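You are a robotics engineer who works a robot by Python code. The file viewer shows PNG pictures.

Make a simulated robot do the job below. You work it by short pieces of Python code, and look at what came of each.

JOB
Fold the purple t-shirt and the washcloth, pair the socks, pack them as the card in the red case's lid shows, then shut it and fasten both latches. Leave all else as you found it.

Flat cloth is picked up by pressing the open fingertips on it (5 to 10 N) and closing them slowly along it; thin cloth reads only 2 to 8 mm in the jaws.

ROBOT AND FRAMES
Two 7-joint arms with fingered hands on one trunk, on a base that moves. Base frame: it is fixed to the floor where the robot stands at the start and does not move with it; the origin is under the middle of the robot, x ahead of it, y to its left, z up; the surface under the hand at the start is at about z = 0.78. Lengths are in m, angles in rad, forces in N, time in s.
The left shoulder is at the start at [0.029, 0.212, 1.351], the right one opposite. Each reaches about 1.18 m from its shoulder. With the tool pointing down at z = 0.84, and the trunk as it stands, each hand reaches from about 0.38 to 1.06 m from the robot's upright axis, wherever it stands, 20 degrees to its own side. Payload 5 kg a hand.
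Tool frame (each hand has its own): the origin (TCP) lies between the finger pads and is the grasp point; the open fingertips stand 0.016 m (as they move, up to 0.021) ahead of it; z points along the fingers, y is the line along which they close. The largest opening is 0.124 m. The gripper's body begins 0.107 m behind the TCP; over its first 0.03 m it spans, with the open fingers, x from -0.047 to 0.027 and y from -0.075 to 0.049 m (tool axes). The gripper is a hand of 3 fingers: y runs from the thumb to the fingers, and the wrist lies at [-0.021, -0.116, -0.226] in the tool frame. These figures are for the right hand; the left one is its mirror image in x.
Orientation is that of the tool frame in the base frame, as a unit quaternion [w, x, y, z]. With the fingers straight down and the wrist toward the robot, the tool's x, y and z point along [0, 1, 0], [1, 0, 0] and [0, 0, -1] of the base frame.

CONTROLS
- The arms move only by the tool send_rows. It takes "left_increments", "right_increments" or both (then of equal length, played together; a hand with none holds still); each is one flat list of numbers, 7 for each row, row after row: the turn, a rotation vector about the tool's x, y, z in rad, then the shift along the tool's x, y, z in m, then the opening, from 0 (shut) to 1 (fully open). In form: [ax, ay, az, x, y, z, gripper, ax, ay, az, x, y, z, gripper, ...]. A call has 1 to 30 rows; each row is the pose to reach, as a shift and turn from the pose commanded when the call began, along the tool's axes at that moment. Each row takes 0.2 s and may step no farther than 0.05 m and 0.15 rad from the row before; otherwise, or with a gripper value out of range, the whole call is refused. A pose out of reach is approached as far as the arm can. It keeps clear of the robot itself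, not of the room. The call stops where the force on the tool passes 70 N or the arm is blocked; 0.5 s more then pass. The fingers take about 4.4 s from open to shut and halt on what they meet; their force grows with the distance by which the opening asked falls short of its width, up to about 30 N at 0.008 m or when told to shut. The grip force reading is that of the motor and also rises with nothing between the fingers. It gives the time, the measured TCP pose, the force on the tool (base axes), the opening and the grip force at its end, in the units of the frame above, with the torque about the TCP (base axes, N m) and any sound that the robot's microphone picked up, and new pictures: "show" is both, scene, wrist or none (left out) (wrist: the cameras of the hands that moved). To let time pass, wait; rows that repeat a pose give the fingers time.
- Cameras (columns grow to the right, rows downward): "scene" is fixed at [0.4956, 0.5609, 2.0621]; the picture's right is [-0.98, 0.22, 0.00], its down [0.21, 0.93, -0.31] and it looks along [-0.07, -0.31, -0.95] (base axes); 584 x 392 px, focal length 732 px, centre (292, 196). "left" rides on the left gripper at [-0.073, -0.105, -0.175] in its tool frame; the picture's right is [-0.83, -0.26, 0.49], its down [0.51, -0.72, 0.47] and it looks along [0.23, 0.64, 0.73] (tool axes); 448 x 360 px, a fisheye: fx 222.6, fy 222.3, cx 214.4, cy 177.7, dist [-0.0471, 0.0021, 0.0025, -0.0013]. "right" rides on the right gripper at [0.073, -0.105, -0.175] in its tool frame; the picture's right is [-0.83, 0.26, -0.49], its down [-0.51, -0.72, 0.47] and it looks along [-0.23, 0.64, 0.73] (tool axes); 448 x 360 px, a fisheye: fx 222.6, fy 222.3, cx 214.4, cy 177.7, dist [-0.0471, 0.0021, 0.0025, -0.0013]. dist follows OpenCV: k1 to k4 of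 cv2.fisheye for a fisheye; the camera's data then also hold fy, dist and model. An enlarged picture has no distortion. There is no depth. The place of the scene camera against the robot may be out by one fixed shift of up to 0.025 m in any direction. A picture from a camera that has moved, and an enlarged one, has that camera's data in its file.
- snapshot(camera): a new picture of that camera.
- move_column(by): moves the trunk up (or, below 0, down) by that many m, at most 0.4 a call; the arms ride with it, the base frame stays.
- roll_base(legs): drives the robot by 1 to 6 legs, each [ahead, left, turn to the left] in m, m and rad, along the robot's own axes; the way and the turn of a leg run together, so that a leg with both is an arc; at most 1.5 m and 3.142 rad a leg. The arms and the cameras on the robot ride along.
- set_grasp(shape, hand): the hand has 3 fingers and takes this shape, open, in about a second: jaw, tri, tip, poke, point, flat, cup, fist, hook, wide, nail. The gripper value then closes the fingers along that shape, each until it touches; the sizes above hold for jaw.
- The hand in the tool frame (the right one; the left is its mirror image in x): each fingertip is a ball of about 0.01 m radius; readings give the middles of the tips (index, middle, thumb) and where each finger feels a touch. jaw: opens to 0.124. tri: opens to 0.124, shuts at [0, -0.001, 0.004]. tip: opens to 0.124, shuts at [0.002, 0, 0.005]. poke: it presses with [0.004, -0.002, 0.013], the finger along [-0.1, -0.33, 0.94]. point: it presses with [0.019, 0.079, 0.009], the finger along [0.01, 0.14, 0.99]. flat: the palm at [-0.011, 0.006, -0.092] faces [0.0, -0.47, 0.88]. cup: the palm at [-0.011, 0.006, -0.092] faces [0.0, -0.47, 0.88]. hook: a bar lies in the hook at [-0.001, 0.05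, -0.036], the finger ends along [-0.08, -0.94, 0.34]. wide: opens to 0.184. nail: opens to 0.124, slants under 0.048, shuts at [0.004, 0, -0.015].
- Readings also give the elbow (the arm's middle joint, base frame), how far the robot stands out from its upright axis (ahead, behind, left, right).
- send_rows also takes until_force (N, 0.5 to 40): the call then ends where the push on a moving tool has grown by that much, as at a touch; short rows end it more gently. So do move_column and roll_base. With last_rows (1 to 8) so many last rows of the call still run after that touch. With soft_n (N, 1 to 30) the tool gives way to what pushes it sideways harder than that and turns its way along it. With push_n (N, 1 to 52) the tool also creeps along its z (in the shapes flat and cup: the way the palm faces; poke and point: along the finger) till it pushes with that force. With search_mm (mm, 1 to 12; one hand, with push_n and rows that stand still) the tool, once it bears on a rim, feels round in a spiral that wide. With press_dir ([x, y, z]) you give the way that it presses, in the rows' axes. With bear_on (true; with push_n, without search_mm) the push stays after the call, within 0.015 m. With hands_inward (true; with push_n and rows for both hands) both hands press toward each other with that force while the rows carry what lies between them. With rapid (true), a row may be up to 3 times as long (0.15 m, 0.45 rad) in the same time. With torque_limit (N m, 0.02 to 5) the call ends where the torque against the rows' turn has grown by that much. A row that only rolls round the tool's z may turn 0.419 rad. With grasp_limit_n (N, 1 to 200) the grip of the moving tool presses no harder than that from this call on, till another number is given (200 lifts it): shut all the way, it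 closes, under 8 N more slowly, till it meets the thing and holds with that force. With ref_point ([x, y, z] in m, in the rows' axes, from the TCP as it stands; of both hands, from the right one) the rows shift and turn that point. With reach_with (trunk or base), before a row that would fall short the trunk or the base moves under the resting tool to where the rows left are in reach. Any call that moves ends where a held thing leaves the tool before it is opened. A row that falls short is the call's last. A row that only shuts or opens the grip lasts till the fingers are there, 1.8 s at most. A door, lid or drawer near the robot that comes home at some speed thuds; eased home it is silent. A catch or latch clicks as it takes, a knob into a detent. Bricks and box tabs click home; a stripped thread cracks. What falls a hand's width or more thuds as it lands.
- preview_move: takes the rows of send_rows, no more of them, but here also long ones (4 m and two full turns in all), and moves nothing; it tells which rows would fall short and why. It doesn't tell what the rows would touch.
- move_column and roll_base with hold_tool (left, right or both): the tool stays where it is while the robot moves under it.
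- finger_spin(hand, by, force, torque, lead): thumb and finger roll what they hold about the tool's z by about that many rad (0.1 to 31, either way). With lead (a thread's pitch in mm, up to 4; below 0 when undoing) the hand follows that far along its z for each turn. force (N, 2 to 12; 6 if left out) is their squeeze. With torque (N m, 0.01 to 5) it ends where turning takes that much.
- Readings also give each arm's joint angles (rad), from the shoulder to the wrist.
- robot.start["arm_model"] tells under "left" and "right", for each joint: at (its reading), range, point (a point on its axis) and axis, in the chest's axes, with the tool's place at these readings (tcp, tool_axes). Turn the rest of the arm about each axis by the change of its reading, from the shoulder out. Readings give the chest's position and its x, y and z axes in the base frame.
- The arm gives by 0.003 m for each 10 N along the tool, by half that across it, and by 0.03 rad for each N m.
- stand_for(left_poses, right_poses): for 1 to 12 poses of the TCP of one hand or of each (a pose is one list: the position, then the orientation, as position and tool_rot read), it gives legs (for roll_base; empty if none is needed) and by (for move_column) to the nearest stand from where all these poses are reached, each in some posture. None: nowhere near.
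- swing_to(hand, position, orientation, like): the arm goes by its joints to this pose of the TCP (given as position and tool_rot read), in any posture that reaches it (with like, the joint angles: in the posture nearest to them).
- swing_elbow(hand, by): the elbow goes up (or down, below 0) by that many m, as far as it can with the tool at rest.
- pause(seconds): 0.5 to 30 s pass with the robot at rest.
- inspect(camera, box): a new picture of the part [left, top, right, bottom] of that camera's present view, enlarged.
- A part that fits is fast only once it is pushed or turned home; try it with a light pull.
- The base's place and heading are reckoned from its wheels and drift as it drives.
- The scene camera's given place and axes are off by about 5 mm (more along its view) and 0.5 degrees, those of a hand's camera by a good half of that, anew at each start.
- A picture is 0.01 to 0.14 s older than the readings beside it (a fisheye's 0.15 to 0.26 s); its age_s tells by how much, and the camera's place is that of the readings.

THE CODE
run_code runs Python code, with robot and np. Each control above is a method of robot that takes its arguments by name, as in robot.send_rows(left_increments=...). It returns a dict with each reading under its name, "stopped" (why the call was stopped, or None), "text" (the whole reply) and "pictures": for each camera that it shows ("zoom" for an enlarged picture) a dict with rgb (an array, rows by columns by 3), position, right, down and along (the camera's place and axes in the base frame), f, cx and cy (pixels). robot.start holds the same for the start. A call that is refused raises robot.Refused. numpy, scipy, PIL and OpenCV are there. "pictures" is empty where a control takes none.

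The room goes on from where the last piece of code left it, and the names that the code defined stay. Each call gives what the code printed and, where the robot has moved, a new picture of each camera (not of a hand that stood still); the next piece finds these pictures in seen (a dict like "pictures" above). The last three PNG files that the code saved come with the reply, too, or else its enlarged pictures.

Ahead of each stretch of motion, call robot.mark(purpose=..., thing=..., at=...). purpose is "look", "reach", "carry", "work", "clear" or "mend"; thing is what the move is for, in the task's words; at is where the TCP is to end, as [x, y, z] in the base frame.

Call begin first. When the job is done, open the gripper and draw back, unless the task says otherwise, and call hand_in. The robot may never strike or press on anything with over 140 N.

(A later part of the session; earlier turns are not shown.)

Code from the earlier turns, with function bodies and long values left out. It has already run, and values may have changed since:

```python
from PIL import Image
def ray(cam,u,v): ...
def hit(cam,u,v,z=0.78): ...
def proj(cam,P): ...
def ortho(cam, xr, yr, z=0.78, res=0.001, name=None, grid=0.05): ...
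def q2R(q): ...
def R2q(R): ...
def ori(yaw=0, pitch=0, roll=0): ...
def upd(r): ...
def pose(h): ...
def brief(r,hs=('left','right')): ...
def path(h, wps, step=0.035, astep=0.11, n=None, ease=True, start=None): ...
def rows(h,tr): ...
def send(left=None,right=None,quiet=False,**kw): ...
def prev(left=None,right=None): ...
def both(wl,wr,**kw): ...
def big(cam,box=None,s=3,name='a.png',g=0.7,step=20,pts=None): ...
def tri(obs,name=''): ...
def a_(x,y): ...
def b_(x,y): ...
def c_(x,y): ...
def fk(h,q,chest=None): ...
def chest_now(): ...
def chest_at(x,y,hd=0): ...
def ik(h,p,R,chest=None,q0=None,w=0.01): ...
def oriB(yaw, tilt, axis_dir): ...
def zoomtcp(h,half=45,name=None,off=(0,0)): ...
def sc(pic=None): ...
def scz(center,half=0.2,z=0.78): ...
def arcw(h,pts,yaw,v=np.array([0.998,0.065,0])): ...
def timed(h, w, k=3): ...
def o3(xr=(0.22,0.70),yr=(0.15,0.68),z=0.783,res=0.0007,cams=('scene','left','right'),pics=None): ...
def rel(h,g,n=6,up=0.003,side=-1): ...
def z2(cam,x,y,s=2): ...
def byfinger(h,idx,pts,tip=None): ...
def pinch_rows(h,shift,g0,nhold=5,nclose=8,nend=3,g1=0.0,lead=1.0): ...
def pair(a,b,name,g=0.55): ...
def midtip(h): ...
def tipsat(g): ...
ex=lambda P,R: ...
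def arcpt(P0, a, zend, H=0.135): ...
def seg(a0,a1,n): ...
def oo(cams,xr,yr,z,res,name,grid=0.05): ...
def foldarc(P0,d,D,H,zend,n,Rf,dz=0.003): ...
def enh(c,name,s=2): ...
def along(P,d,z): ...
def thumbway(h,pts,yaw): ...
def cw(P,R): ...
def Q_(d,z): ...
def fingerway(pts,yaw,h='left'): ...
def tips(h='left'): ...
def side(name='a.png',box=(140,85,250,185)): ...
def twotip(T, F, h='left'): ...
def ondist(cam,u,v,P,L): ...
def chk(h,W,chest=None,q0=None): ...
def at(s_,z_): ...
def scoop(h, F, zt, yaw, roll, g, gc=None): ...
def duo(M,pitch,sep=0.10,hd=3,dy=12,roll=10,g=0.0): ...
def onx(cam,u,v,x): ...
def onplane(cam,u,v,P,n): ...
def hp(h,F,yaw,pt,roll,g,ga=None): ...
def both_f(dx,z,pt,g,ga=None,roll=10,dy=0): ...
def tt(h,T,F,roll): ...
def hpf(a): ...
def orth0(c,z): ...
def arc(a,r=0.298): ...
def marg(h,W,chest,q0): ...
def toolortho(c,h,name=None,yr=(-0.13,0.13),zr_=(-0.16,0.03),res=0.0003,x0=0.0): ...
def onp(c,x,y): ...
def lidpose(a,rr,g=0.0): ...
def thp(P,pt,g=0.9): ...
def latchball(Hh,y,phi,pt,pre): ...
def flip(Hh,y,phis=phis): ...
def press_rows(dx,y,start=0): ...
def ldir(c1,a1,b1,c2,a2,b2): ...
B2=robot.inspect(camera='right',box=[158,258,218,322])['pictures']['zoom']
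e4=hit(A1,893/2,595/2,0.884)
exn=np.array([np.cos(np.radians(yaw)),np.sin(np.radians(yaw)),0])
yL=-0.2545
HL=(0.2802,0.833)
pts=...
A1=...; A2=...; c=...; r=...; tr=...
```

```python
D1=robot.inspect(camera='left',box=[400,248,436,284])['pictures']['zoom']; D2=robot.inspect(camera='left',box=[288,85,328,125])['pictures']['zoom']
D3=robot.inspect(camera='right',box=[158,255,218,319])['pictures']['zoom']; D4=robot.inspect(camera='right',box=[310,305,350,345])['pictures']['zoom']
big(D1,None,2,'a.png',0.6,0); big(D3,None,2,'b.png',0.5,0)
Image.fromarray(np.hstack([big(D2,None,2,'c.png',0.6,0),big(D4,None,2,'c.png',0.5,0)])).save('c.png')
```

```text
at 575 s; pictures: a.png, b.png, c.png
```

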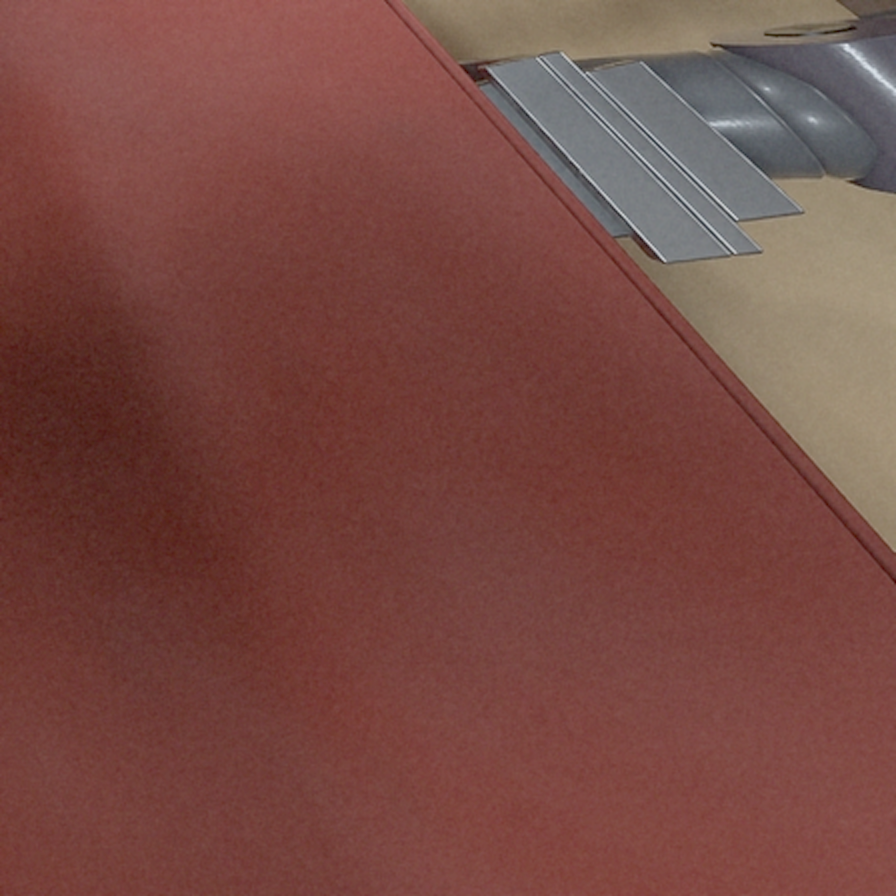

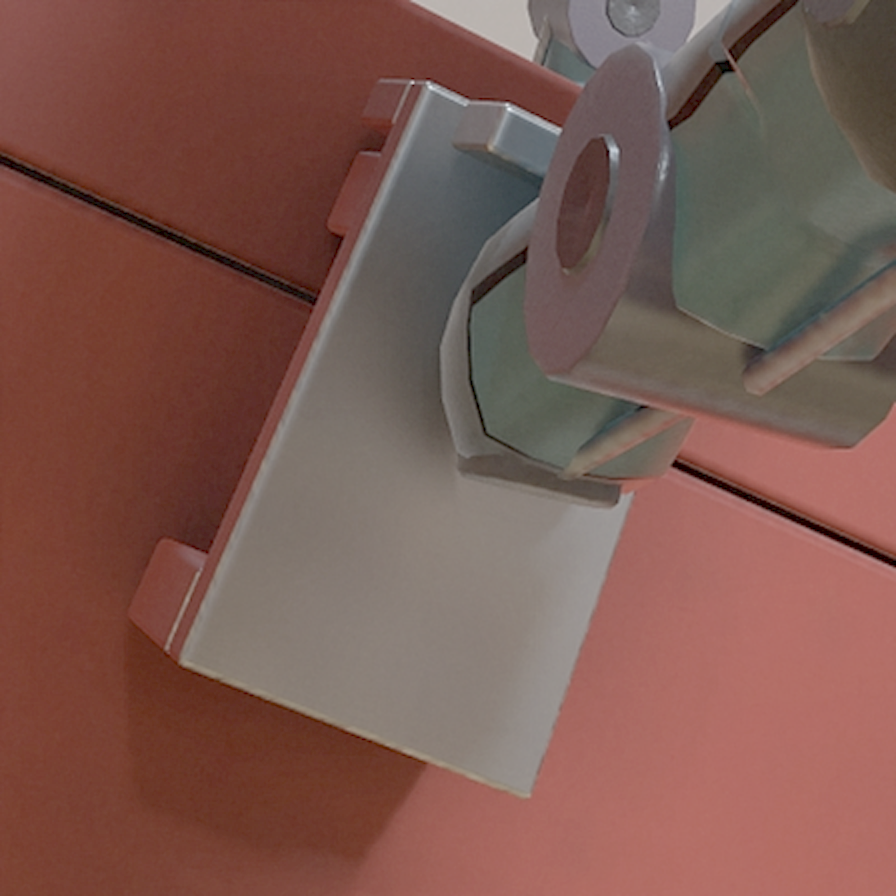

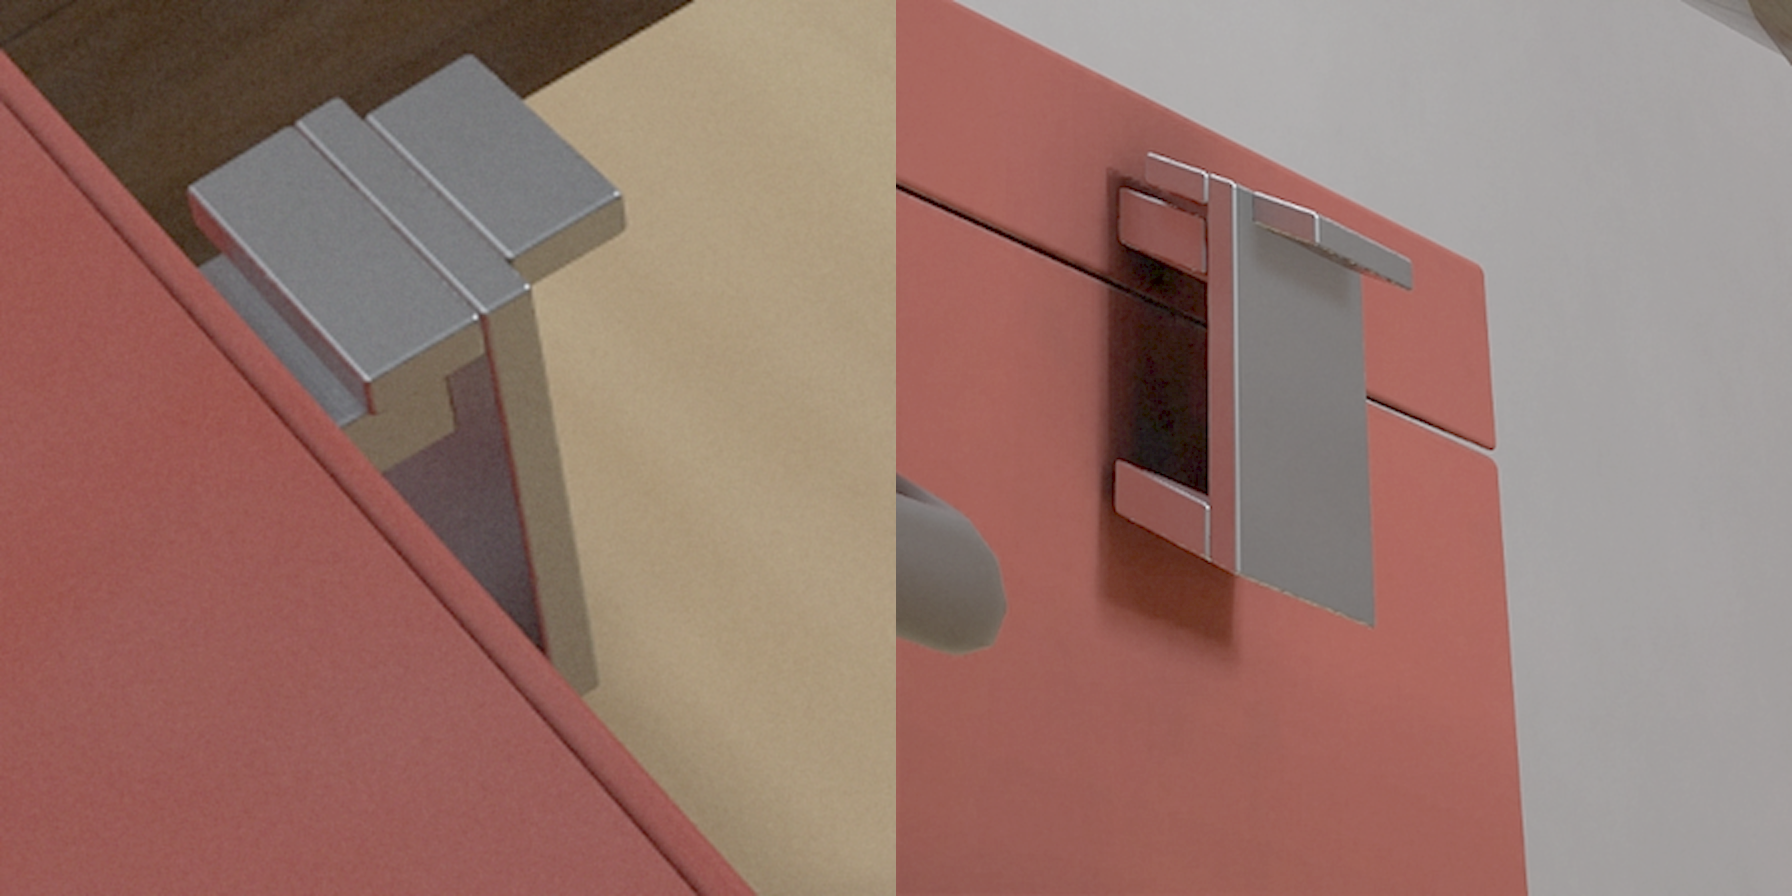

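```python
def hz(c,a,z): return hit(c,a[0]/2-0.5,a[1]/2-0.5,z)
for nm,c,edge,pl in [('left',D1,[(400,0),(893,553)],[(487,67),(666,262),(560,52),(762,252)]),('right',D2,[(2,50),(755,893)],[(190,188),(368,380),(338,98),(529,286)])]:
    a,b=[hz(c,e,0.884) for e in edge]; t=(b-a)/np.linalg.norm(b-a); n=np.array([t[1],-t[0],0]); n*=np.sign(n[0])
    print(nm,'hook tip / plate face from the lid edge, mm',[round(-((hz(c,q,0.8751)-a)@n)*1000,1) for q in pl])
d=ldir(D2,(529,286),(597,686),D4,(1235-896,186),(1239-896,572)); print('right tilt',d,np.degrees(np.arctan2(d[0],d[2])))
d=ldir(D2,(529,286),(597,686),B2,(457,119),(210,716)); print(d)
def tilt(c,a,b):
    rr=lambda q: ray(c,q[0]/2-0.5,q[1]/2-0.5); n=np.cross(rr(a),rr(b)); d=np.cross(n,np.array([-exn[1],exn[0],0])); d*=np.sign(d[2]); return np.degrees(np.arctan2(d@exn,d[2]))
print('left tilt (right cam)',tilt(D3,(428,81),(183,661)),'right tilt (right cam, same kind of view)',tilt(B2,(457,119),(210,716)),'right tilt now',tilt(D4,(1235-896,186),(1239-896,572)))
```

```text
left hook tip / plate face from the lid edge, mm [np.float64(6.9), np.float64(6.9), np.float64(19.1), np.float64(19.1)]
right hook tip / plate face from the lid edge, mm [np.float64(6.6), np.float64(6.7), np.float64(19.2), np.float64(19.2)]
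right tilt [-0.0062 -0.0023  1.    ] -0.357611577936725
[-0.0055  0.0005  1.    ]
left tilt (right cam) 0.13161231818139818 right tilt (right cam, same kind of view) -0.16624128318409778 right tilt now -0.424410826477646
at 575 s; pictures: none, as the robot has not moved
```

```python
a=tri([z2(D2,621,193),z2(D4,1318-896,213)],'lip tip top L'); b=tri([z2(D2,468,55),z2(D4,1411-896,260)],'lip tip top R')
m=(a+b)/2; print(m)
c=tips('right')[2]
wr=[thp((0.238,-0.254,0.858),80),thp((0.226,-0.29,0.875),77),thp((0.238,-0.44,0.898),73),thp((m[0]-0.006,m[1],0.896),70)]
tr=timed('right',wr,[3,2,5,4])
pv=prev(right=tr)
if 'every row' in pv['text']:
    robot.mark(purpose='work',thing="check the right latch with a light pull",at=thp((m[0]-0.005,m[1],0.885),70)[0].round(3).tolist())
    r=send(right=tr,until_force=None) if False else send(right=tr)
    print(tips('right')[2])
    A1=robot.inspect(camera='left',box=[285,70,345,130])['pictures']['zoom']; big(A1,None,2,'a.png',0.6,0)
    A2=robot.inspect(camera='right',box=[150,255,240,345])['pictures']['zoom']; big(A2,None,2,'b.png',0.55,0)
    A3=robot.inspect(camera='left',box=[400,248,436,284])['pictures']['zoom']; big(A3,None,2,'c.png',0.6,0)
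```

```text
lip tip top L [ 0.2763 -0.5032  0.8735] [0.9 0.9]
lip tip top R [ 0.2787 -0.5269  0.8734] [0.8 0.8]
[ 0.2775 -0.515   0.8734]
every row is in reach
right fingertips at the last pose, as now bent (base frame): [[0.32, -0.504, 1.021], [0.321, -0.529, 1.02], [0.279, -0.513, 0.9]]
t 578.9 stopped None
  right [ 0.2943 -0.5137  0.9606] y [0.32 0.01 0.95] z [ 0.95  0.04 -0.32] F [0.5, 0.0, -1.1] gap 0.1114 gf 0.0
   > left_still pressing with: 46
   > left_touch: [[-0.0132, 0.057, 0.0148], [0.01, 0.0499, 0.0149], [-0.0006, -0.0638, 0.0136]]
   > right joints allow a turn about the tool's z of: [0.873, -3.665]
[ 0.2776 -0.5139  0.8963]
at 579 s; pictures: scene, right, a.png, b.png, c.png
```

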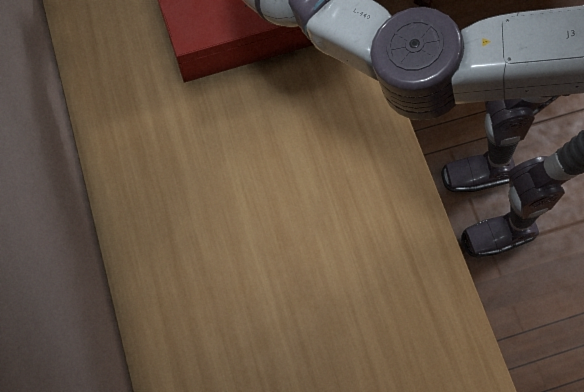

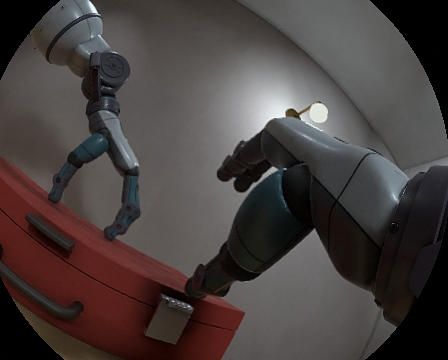

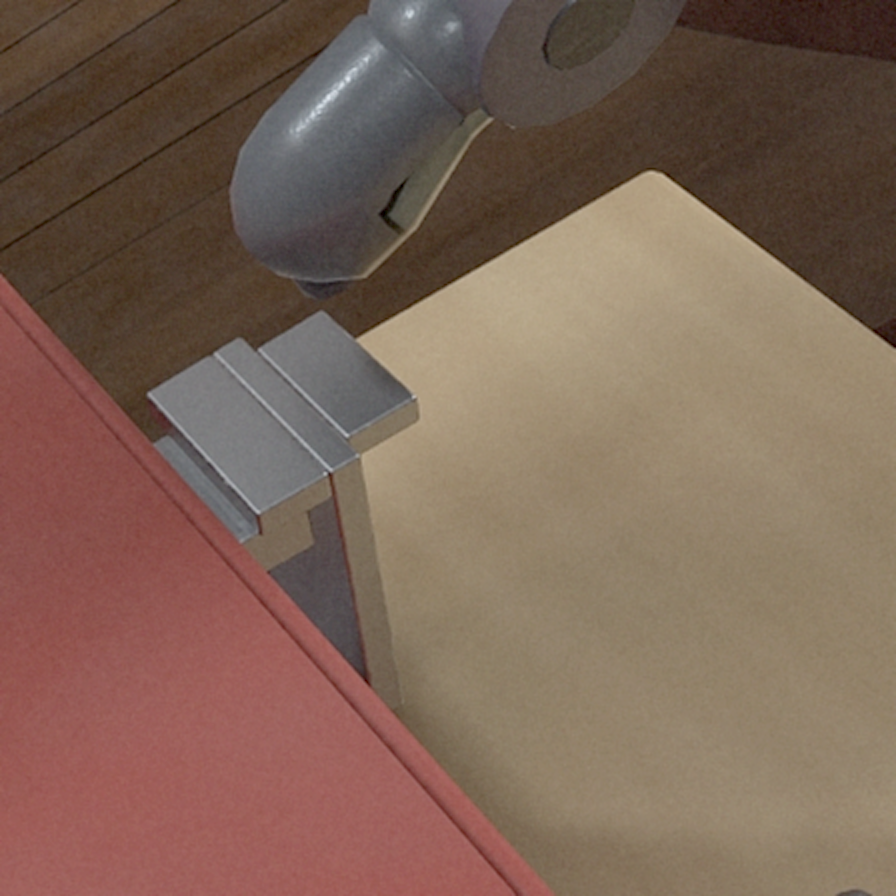

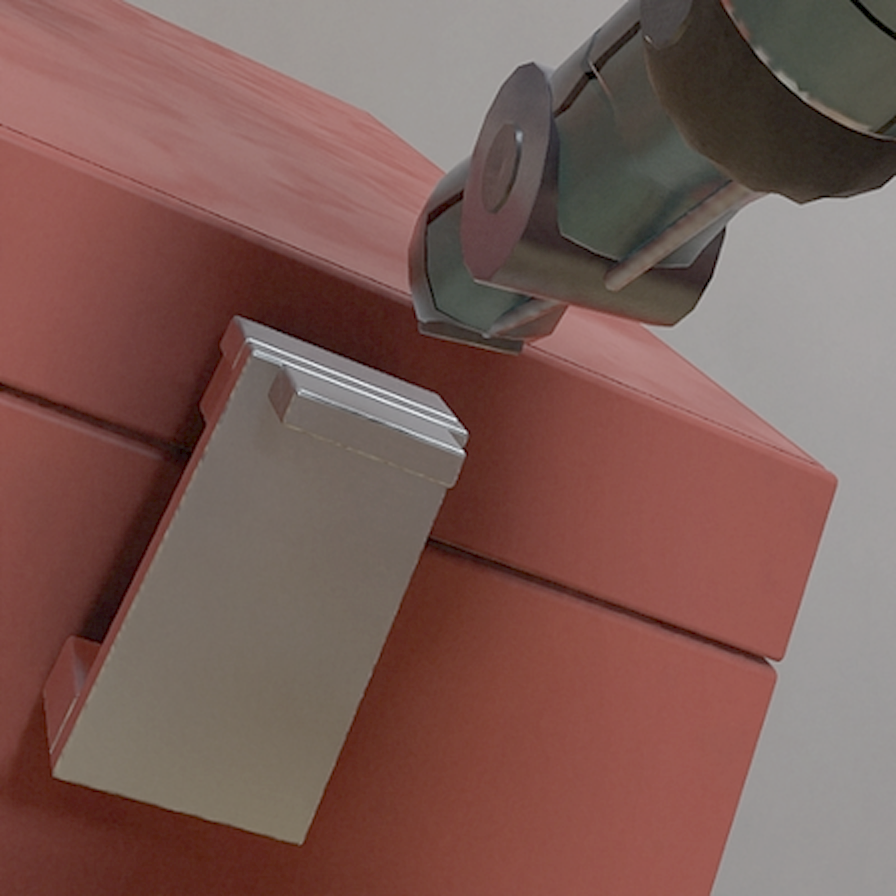

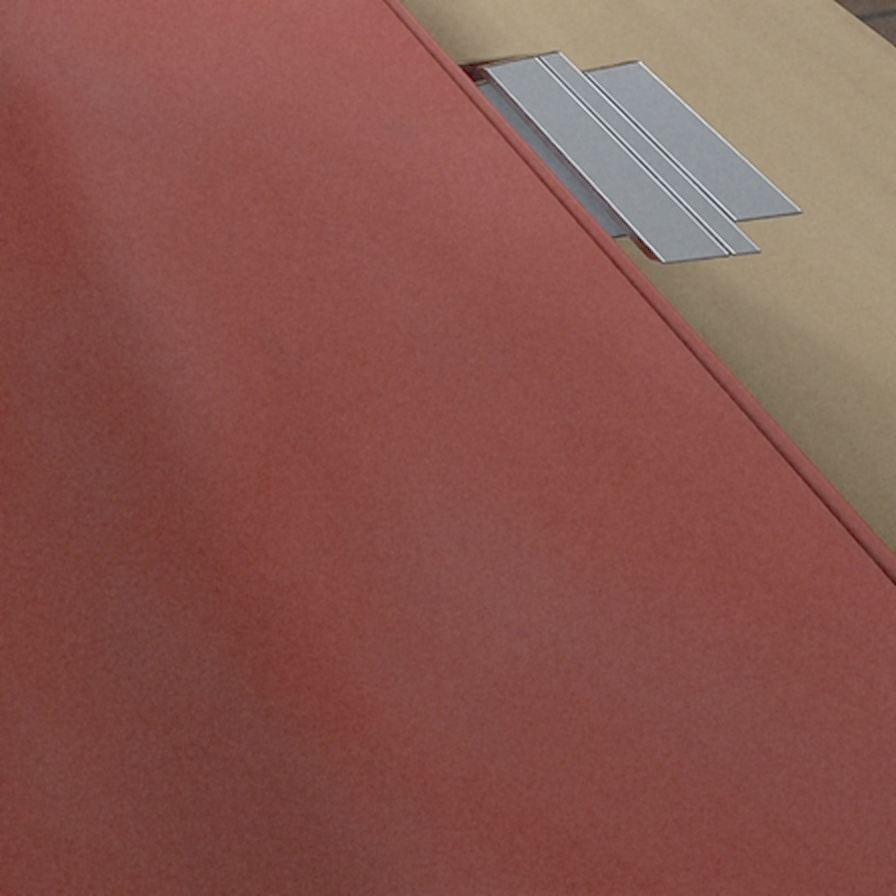

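```python
p,R=pose('right')
tr=[(p+[-0.0005,0,-d],R,0.9) for d in (0.004,0.008,0.010,0.012,0.0135,0.015,0.0165,0.018,0.0195)]
r=send(right=tr,until_force=5); print(tips('right')[2])
A4=robot.inspect(camera='left',box=[285,70,345,130])['pictures']['zoom']; big(A4,None,2,'a.png',0.6,0)
```

```text
t 580.8 stopped stopped in row 7 (right hand): the force on the tool changed by as much as was asked; the commanded pose now lies on the row's line, as far along as the tool got
  right [ 0.2934 -0.5132  0.9498] y [0.32 0.01 0.95] z [ 0.95  0.03 -0.32] F [0.9, -0.2, 3.3] gap 0.1128 gf 0.1
   > left_still pressing with: 46
   > left_touch: [[-0.013, 0.0573, 0.0154], [0.0103, 0.0502, 0.0149], [-0.001, -0.0643, 0.0144]]
   > right_touch: [-, -, [0.0042, -0.0755, 0.0132]]
   > right joints allow a turn about the tool's z of: [0.873, -3.665]
   > stopped in row 7 (right hand): the force on the tool changed by as much as was asked; the commanded pose now lies on the row's line, as far along as the tool got
[ 0.2766 -0.5134  0.8869]
at 581 s; pictures: scene, right, a.png
```

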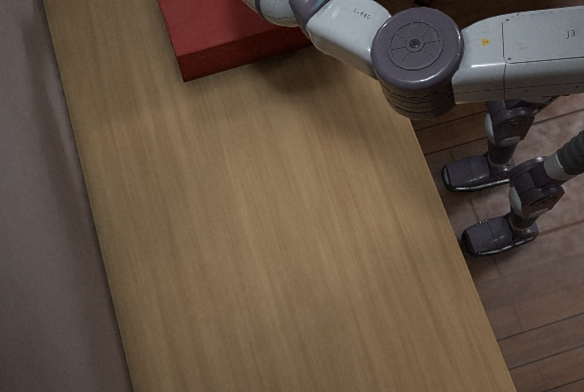

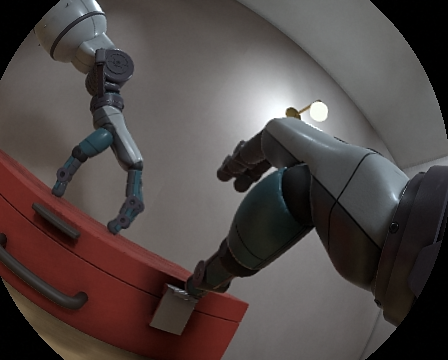

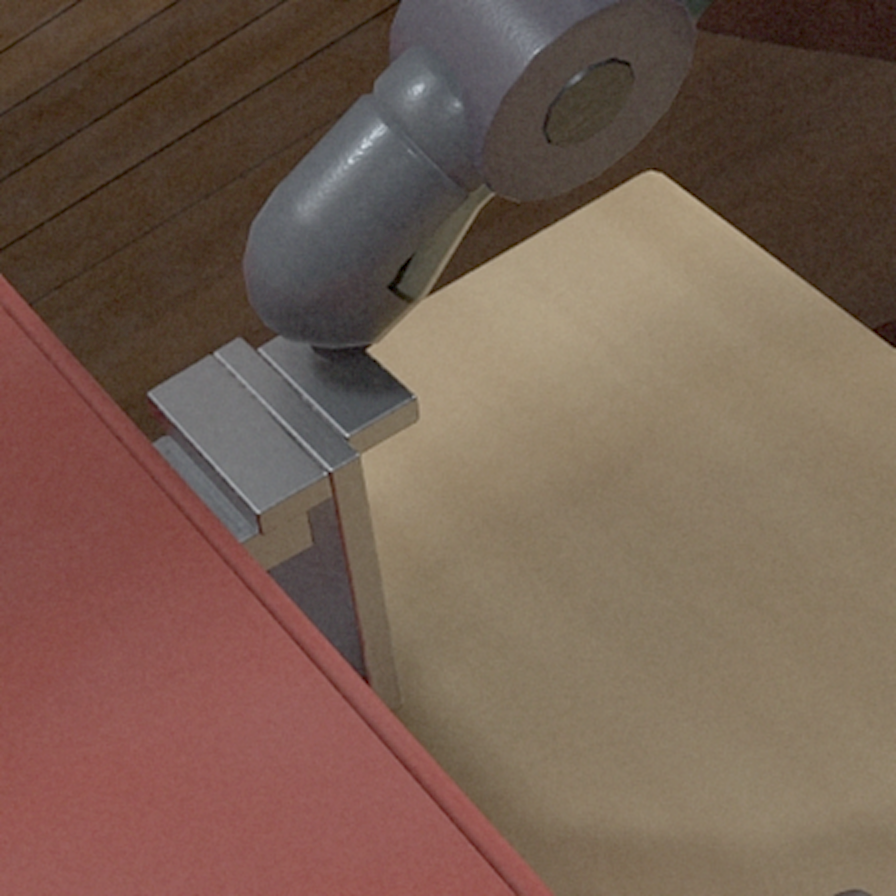

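```python
pl,Rl=pose('left'); pr,Rr_=pose('right')
wl=[(pl+[0,0,0.022],Rl,0.7),((0.38,-0.22,0.98),ori(-68,8),0.85),((0.26,0.02,1.04),ori(-48,14),1.0)]
wr=[(pr+[-0.004,0,0.016],Rr_,0.9),((0.23,-0.48,1.00),ori(2,55),0.95),((0.16,-0.43,1.04),ori(0,35),1.0)]
tl=timed('left',wl,[3,5,9]); tr=timed('right',wr,[3,5,9])
pv=prev(tl,tr)
if 'every row' in pv['text']:
    robot.mark(purpose='clear',thing='red case',at=[0.16,-0.43,1.04])
    r=send(tl,tr)
    cl=robot.snapshot(camera='left')['pictures']['left']; cr=robot.snapshot(camera='right')['pictures']['right']
    print(proj(cl,[(0.27,-0.254,0.86),(0.29,-0.515,0.86)]),proj(cr,[(0.27,-0.254,0.86),(0.29,-0.515,0.86)]))
    big(cl,None,2,'a.png',0.6,0); big(cr,None,2,'b.png',0.6,0)
```

```text
every row is in reach
left fingertips at the last pose, as now bent (base frame): [[0.291, -0.02, 1.023], [0.309, -0.003, 1.023], [0.23, 0.068, 0.998]]
right fingertips at the last pose, as now bent (base frame): [[0.218, -0.422, 1.074], [0.217, -0.447, 1.073], [0.109, -0.431, 1.0]]
t 585.7 stopped None
  left [0.2623 0.0243 1.0145] y [ 0.65 -0.72  0.24] z [ 0.15 -0.19 -0.97] F [0.2, -0.4, -0.2] gap 0.118 gf 0.1
  right [ 0.1598 -0.4306  1.0411] y [0.82 0.   0.57] z [ 0.57  0.   -0.82] F [0.2, -0.2, -0.4] gap 0.1228 gf 0.0
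   > left joints allow a turn about the tool's z of: [4.189, -1.222]
   > right joints allow a turn about the tool's z of: [0.175, -0.175]
[[309.8359 143.5458]
 [316.9655  85.7153]] [[ 69.9225 213.9862]
 [195.4947 275.2723]]
at 586 s; pictures: scene, right, left, a.png, b.png
```

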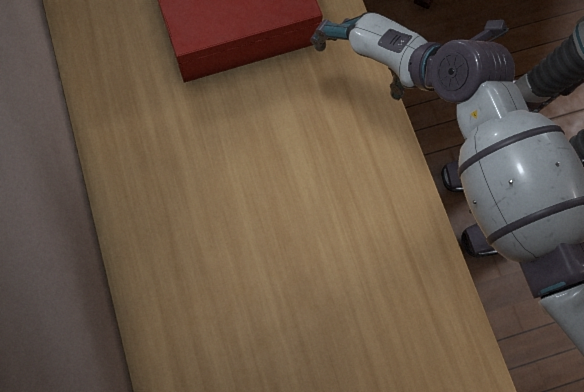

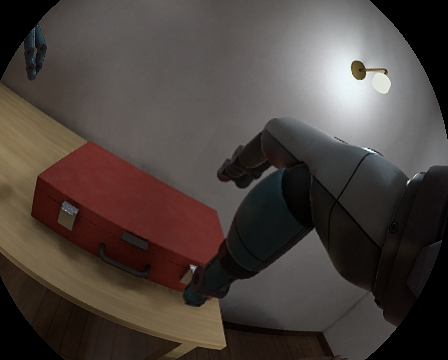

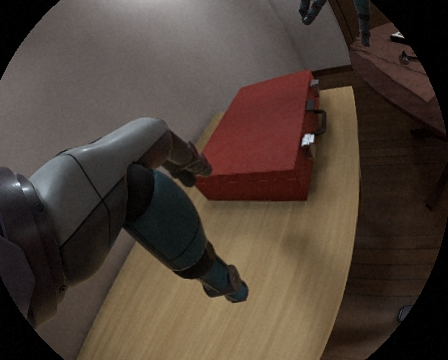

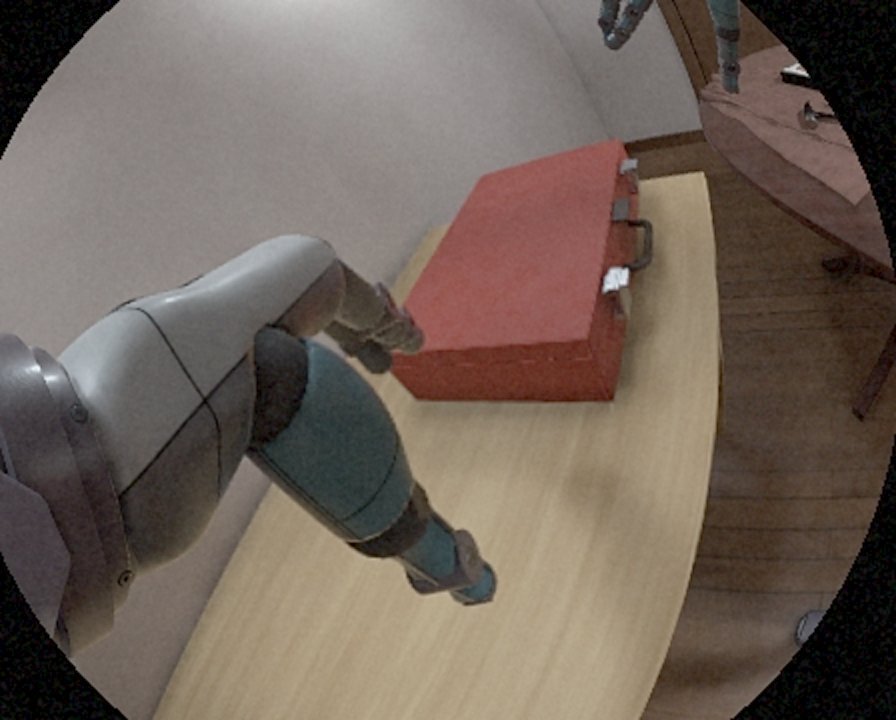

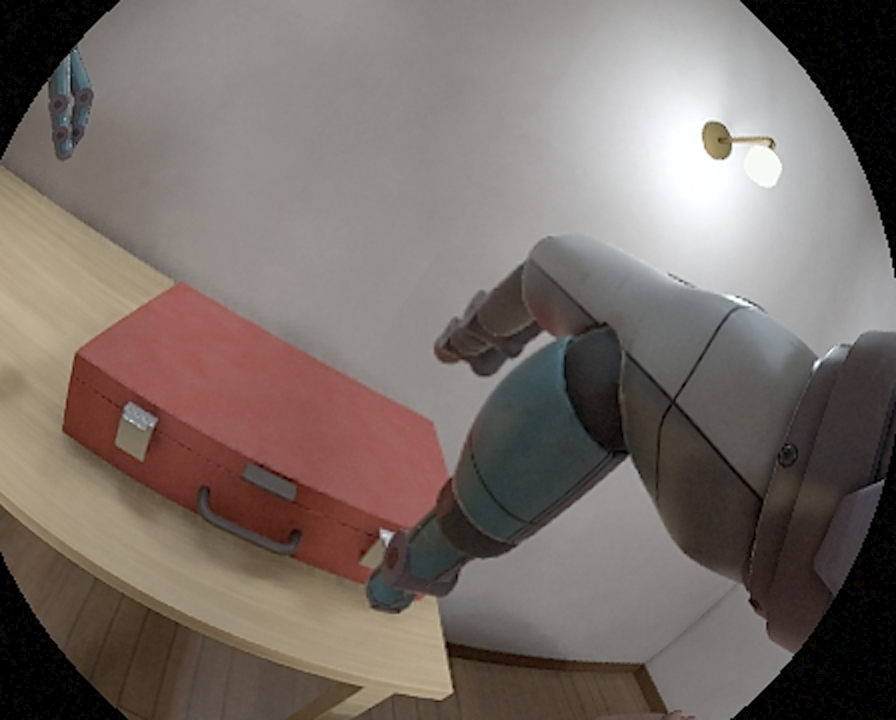

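```python
F1=robot.inspect(camera='left',box=[275,70,355,170])['pictures']['zoom']; F2=robot.inspect(camera='right',box=[25,150,225,320])['pictures']['zoom']
big(F1,None,2,'a.png',0.6,0); big(F2,None,2,'b.png',0.6,0)
s_=robot.snapshot(camera='scene')['pictures']['scene']
Image.fromarray(np.hstack([robot.start['pictures']['scene']['rgb'],s_['rgb']]).astype(np.uint8)).save('c.png')
print('lid corners now',[hit(cl,u/2,v/2,0.884).round(3) for u,v in [(587,340),(622,139),(482,177)]])
```

```text
lid corners now [array([ 0.275, -0.159,  0.884]), array([ 0.312, -0.594,  0.884]), array([ 0.591, -0.569,  0.884])]
at 586 s; pictures: a.png, b.png, c.png
```

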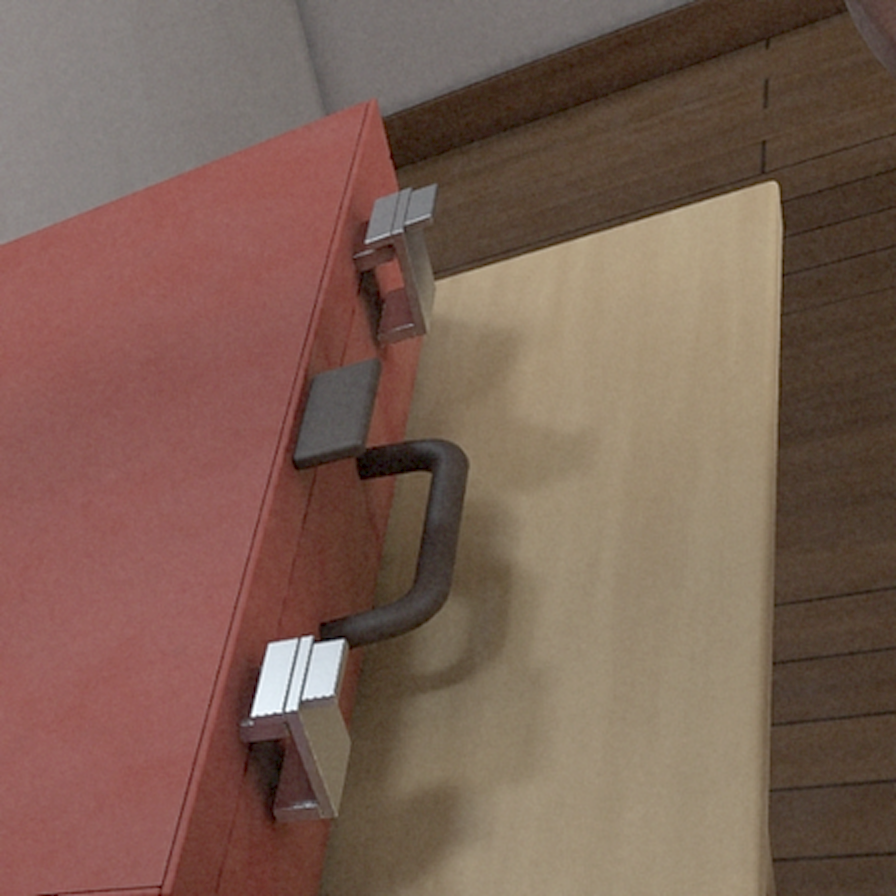

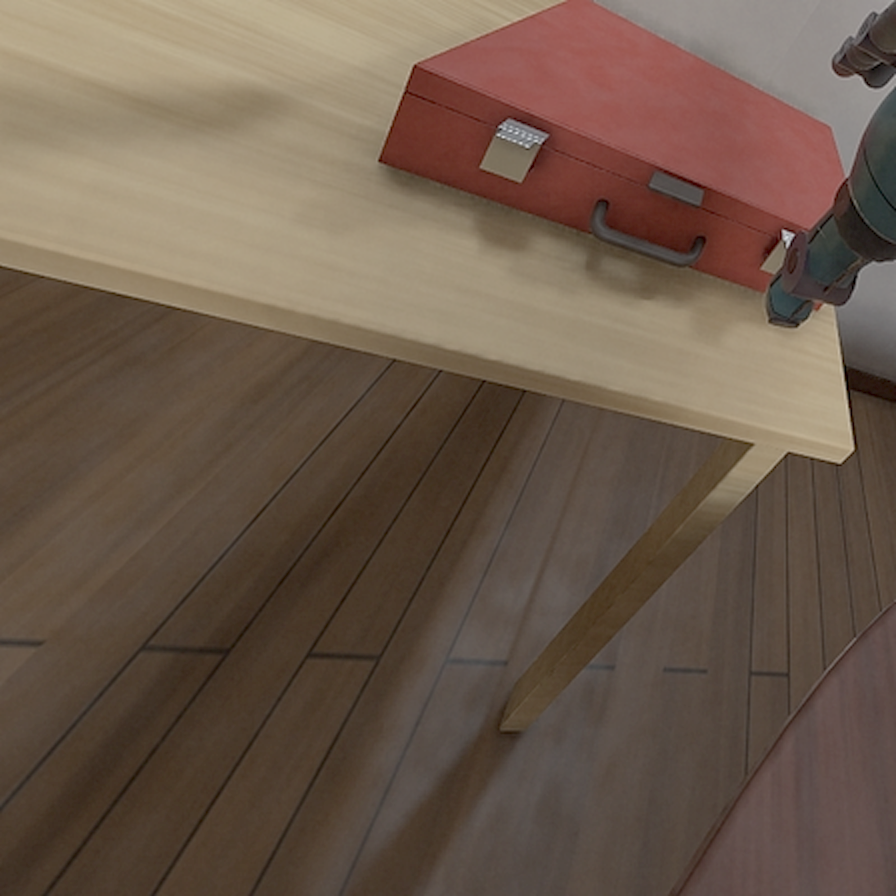

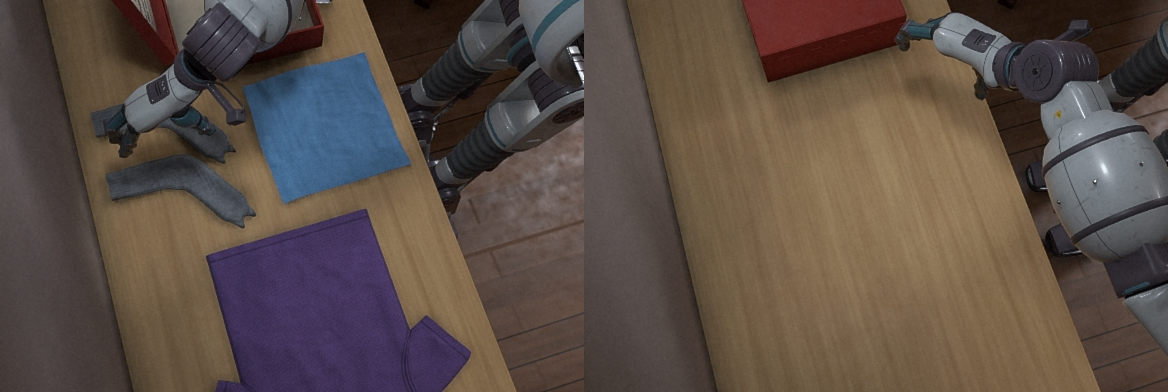

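Request:
hand_in()

```text
Handed in.
```

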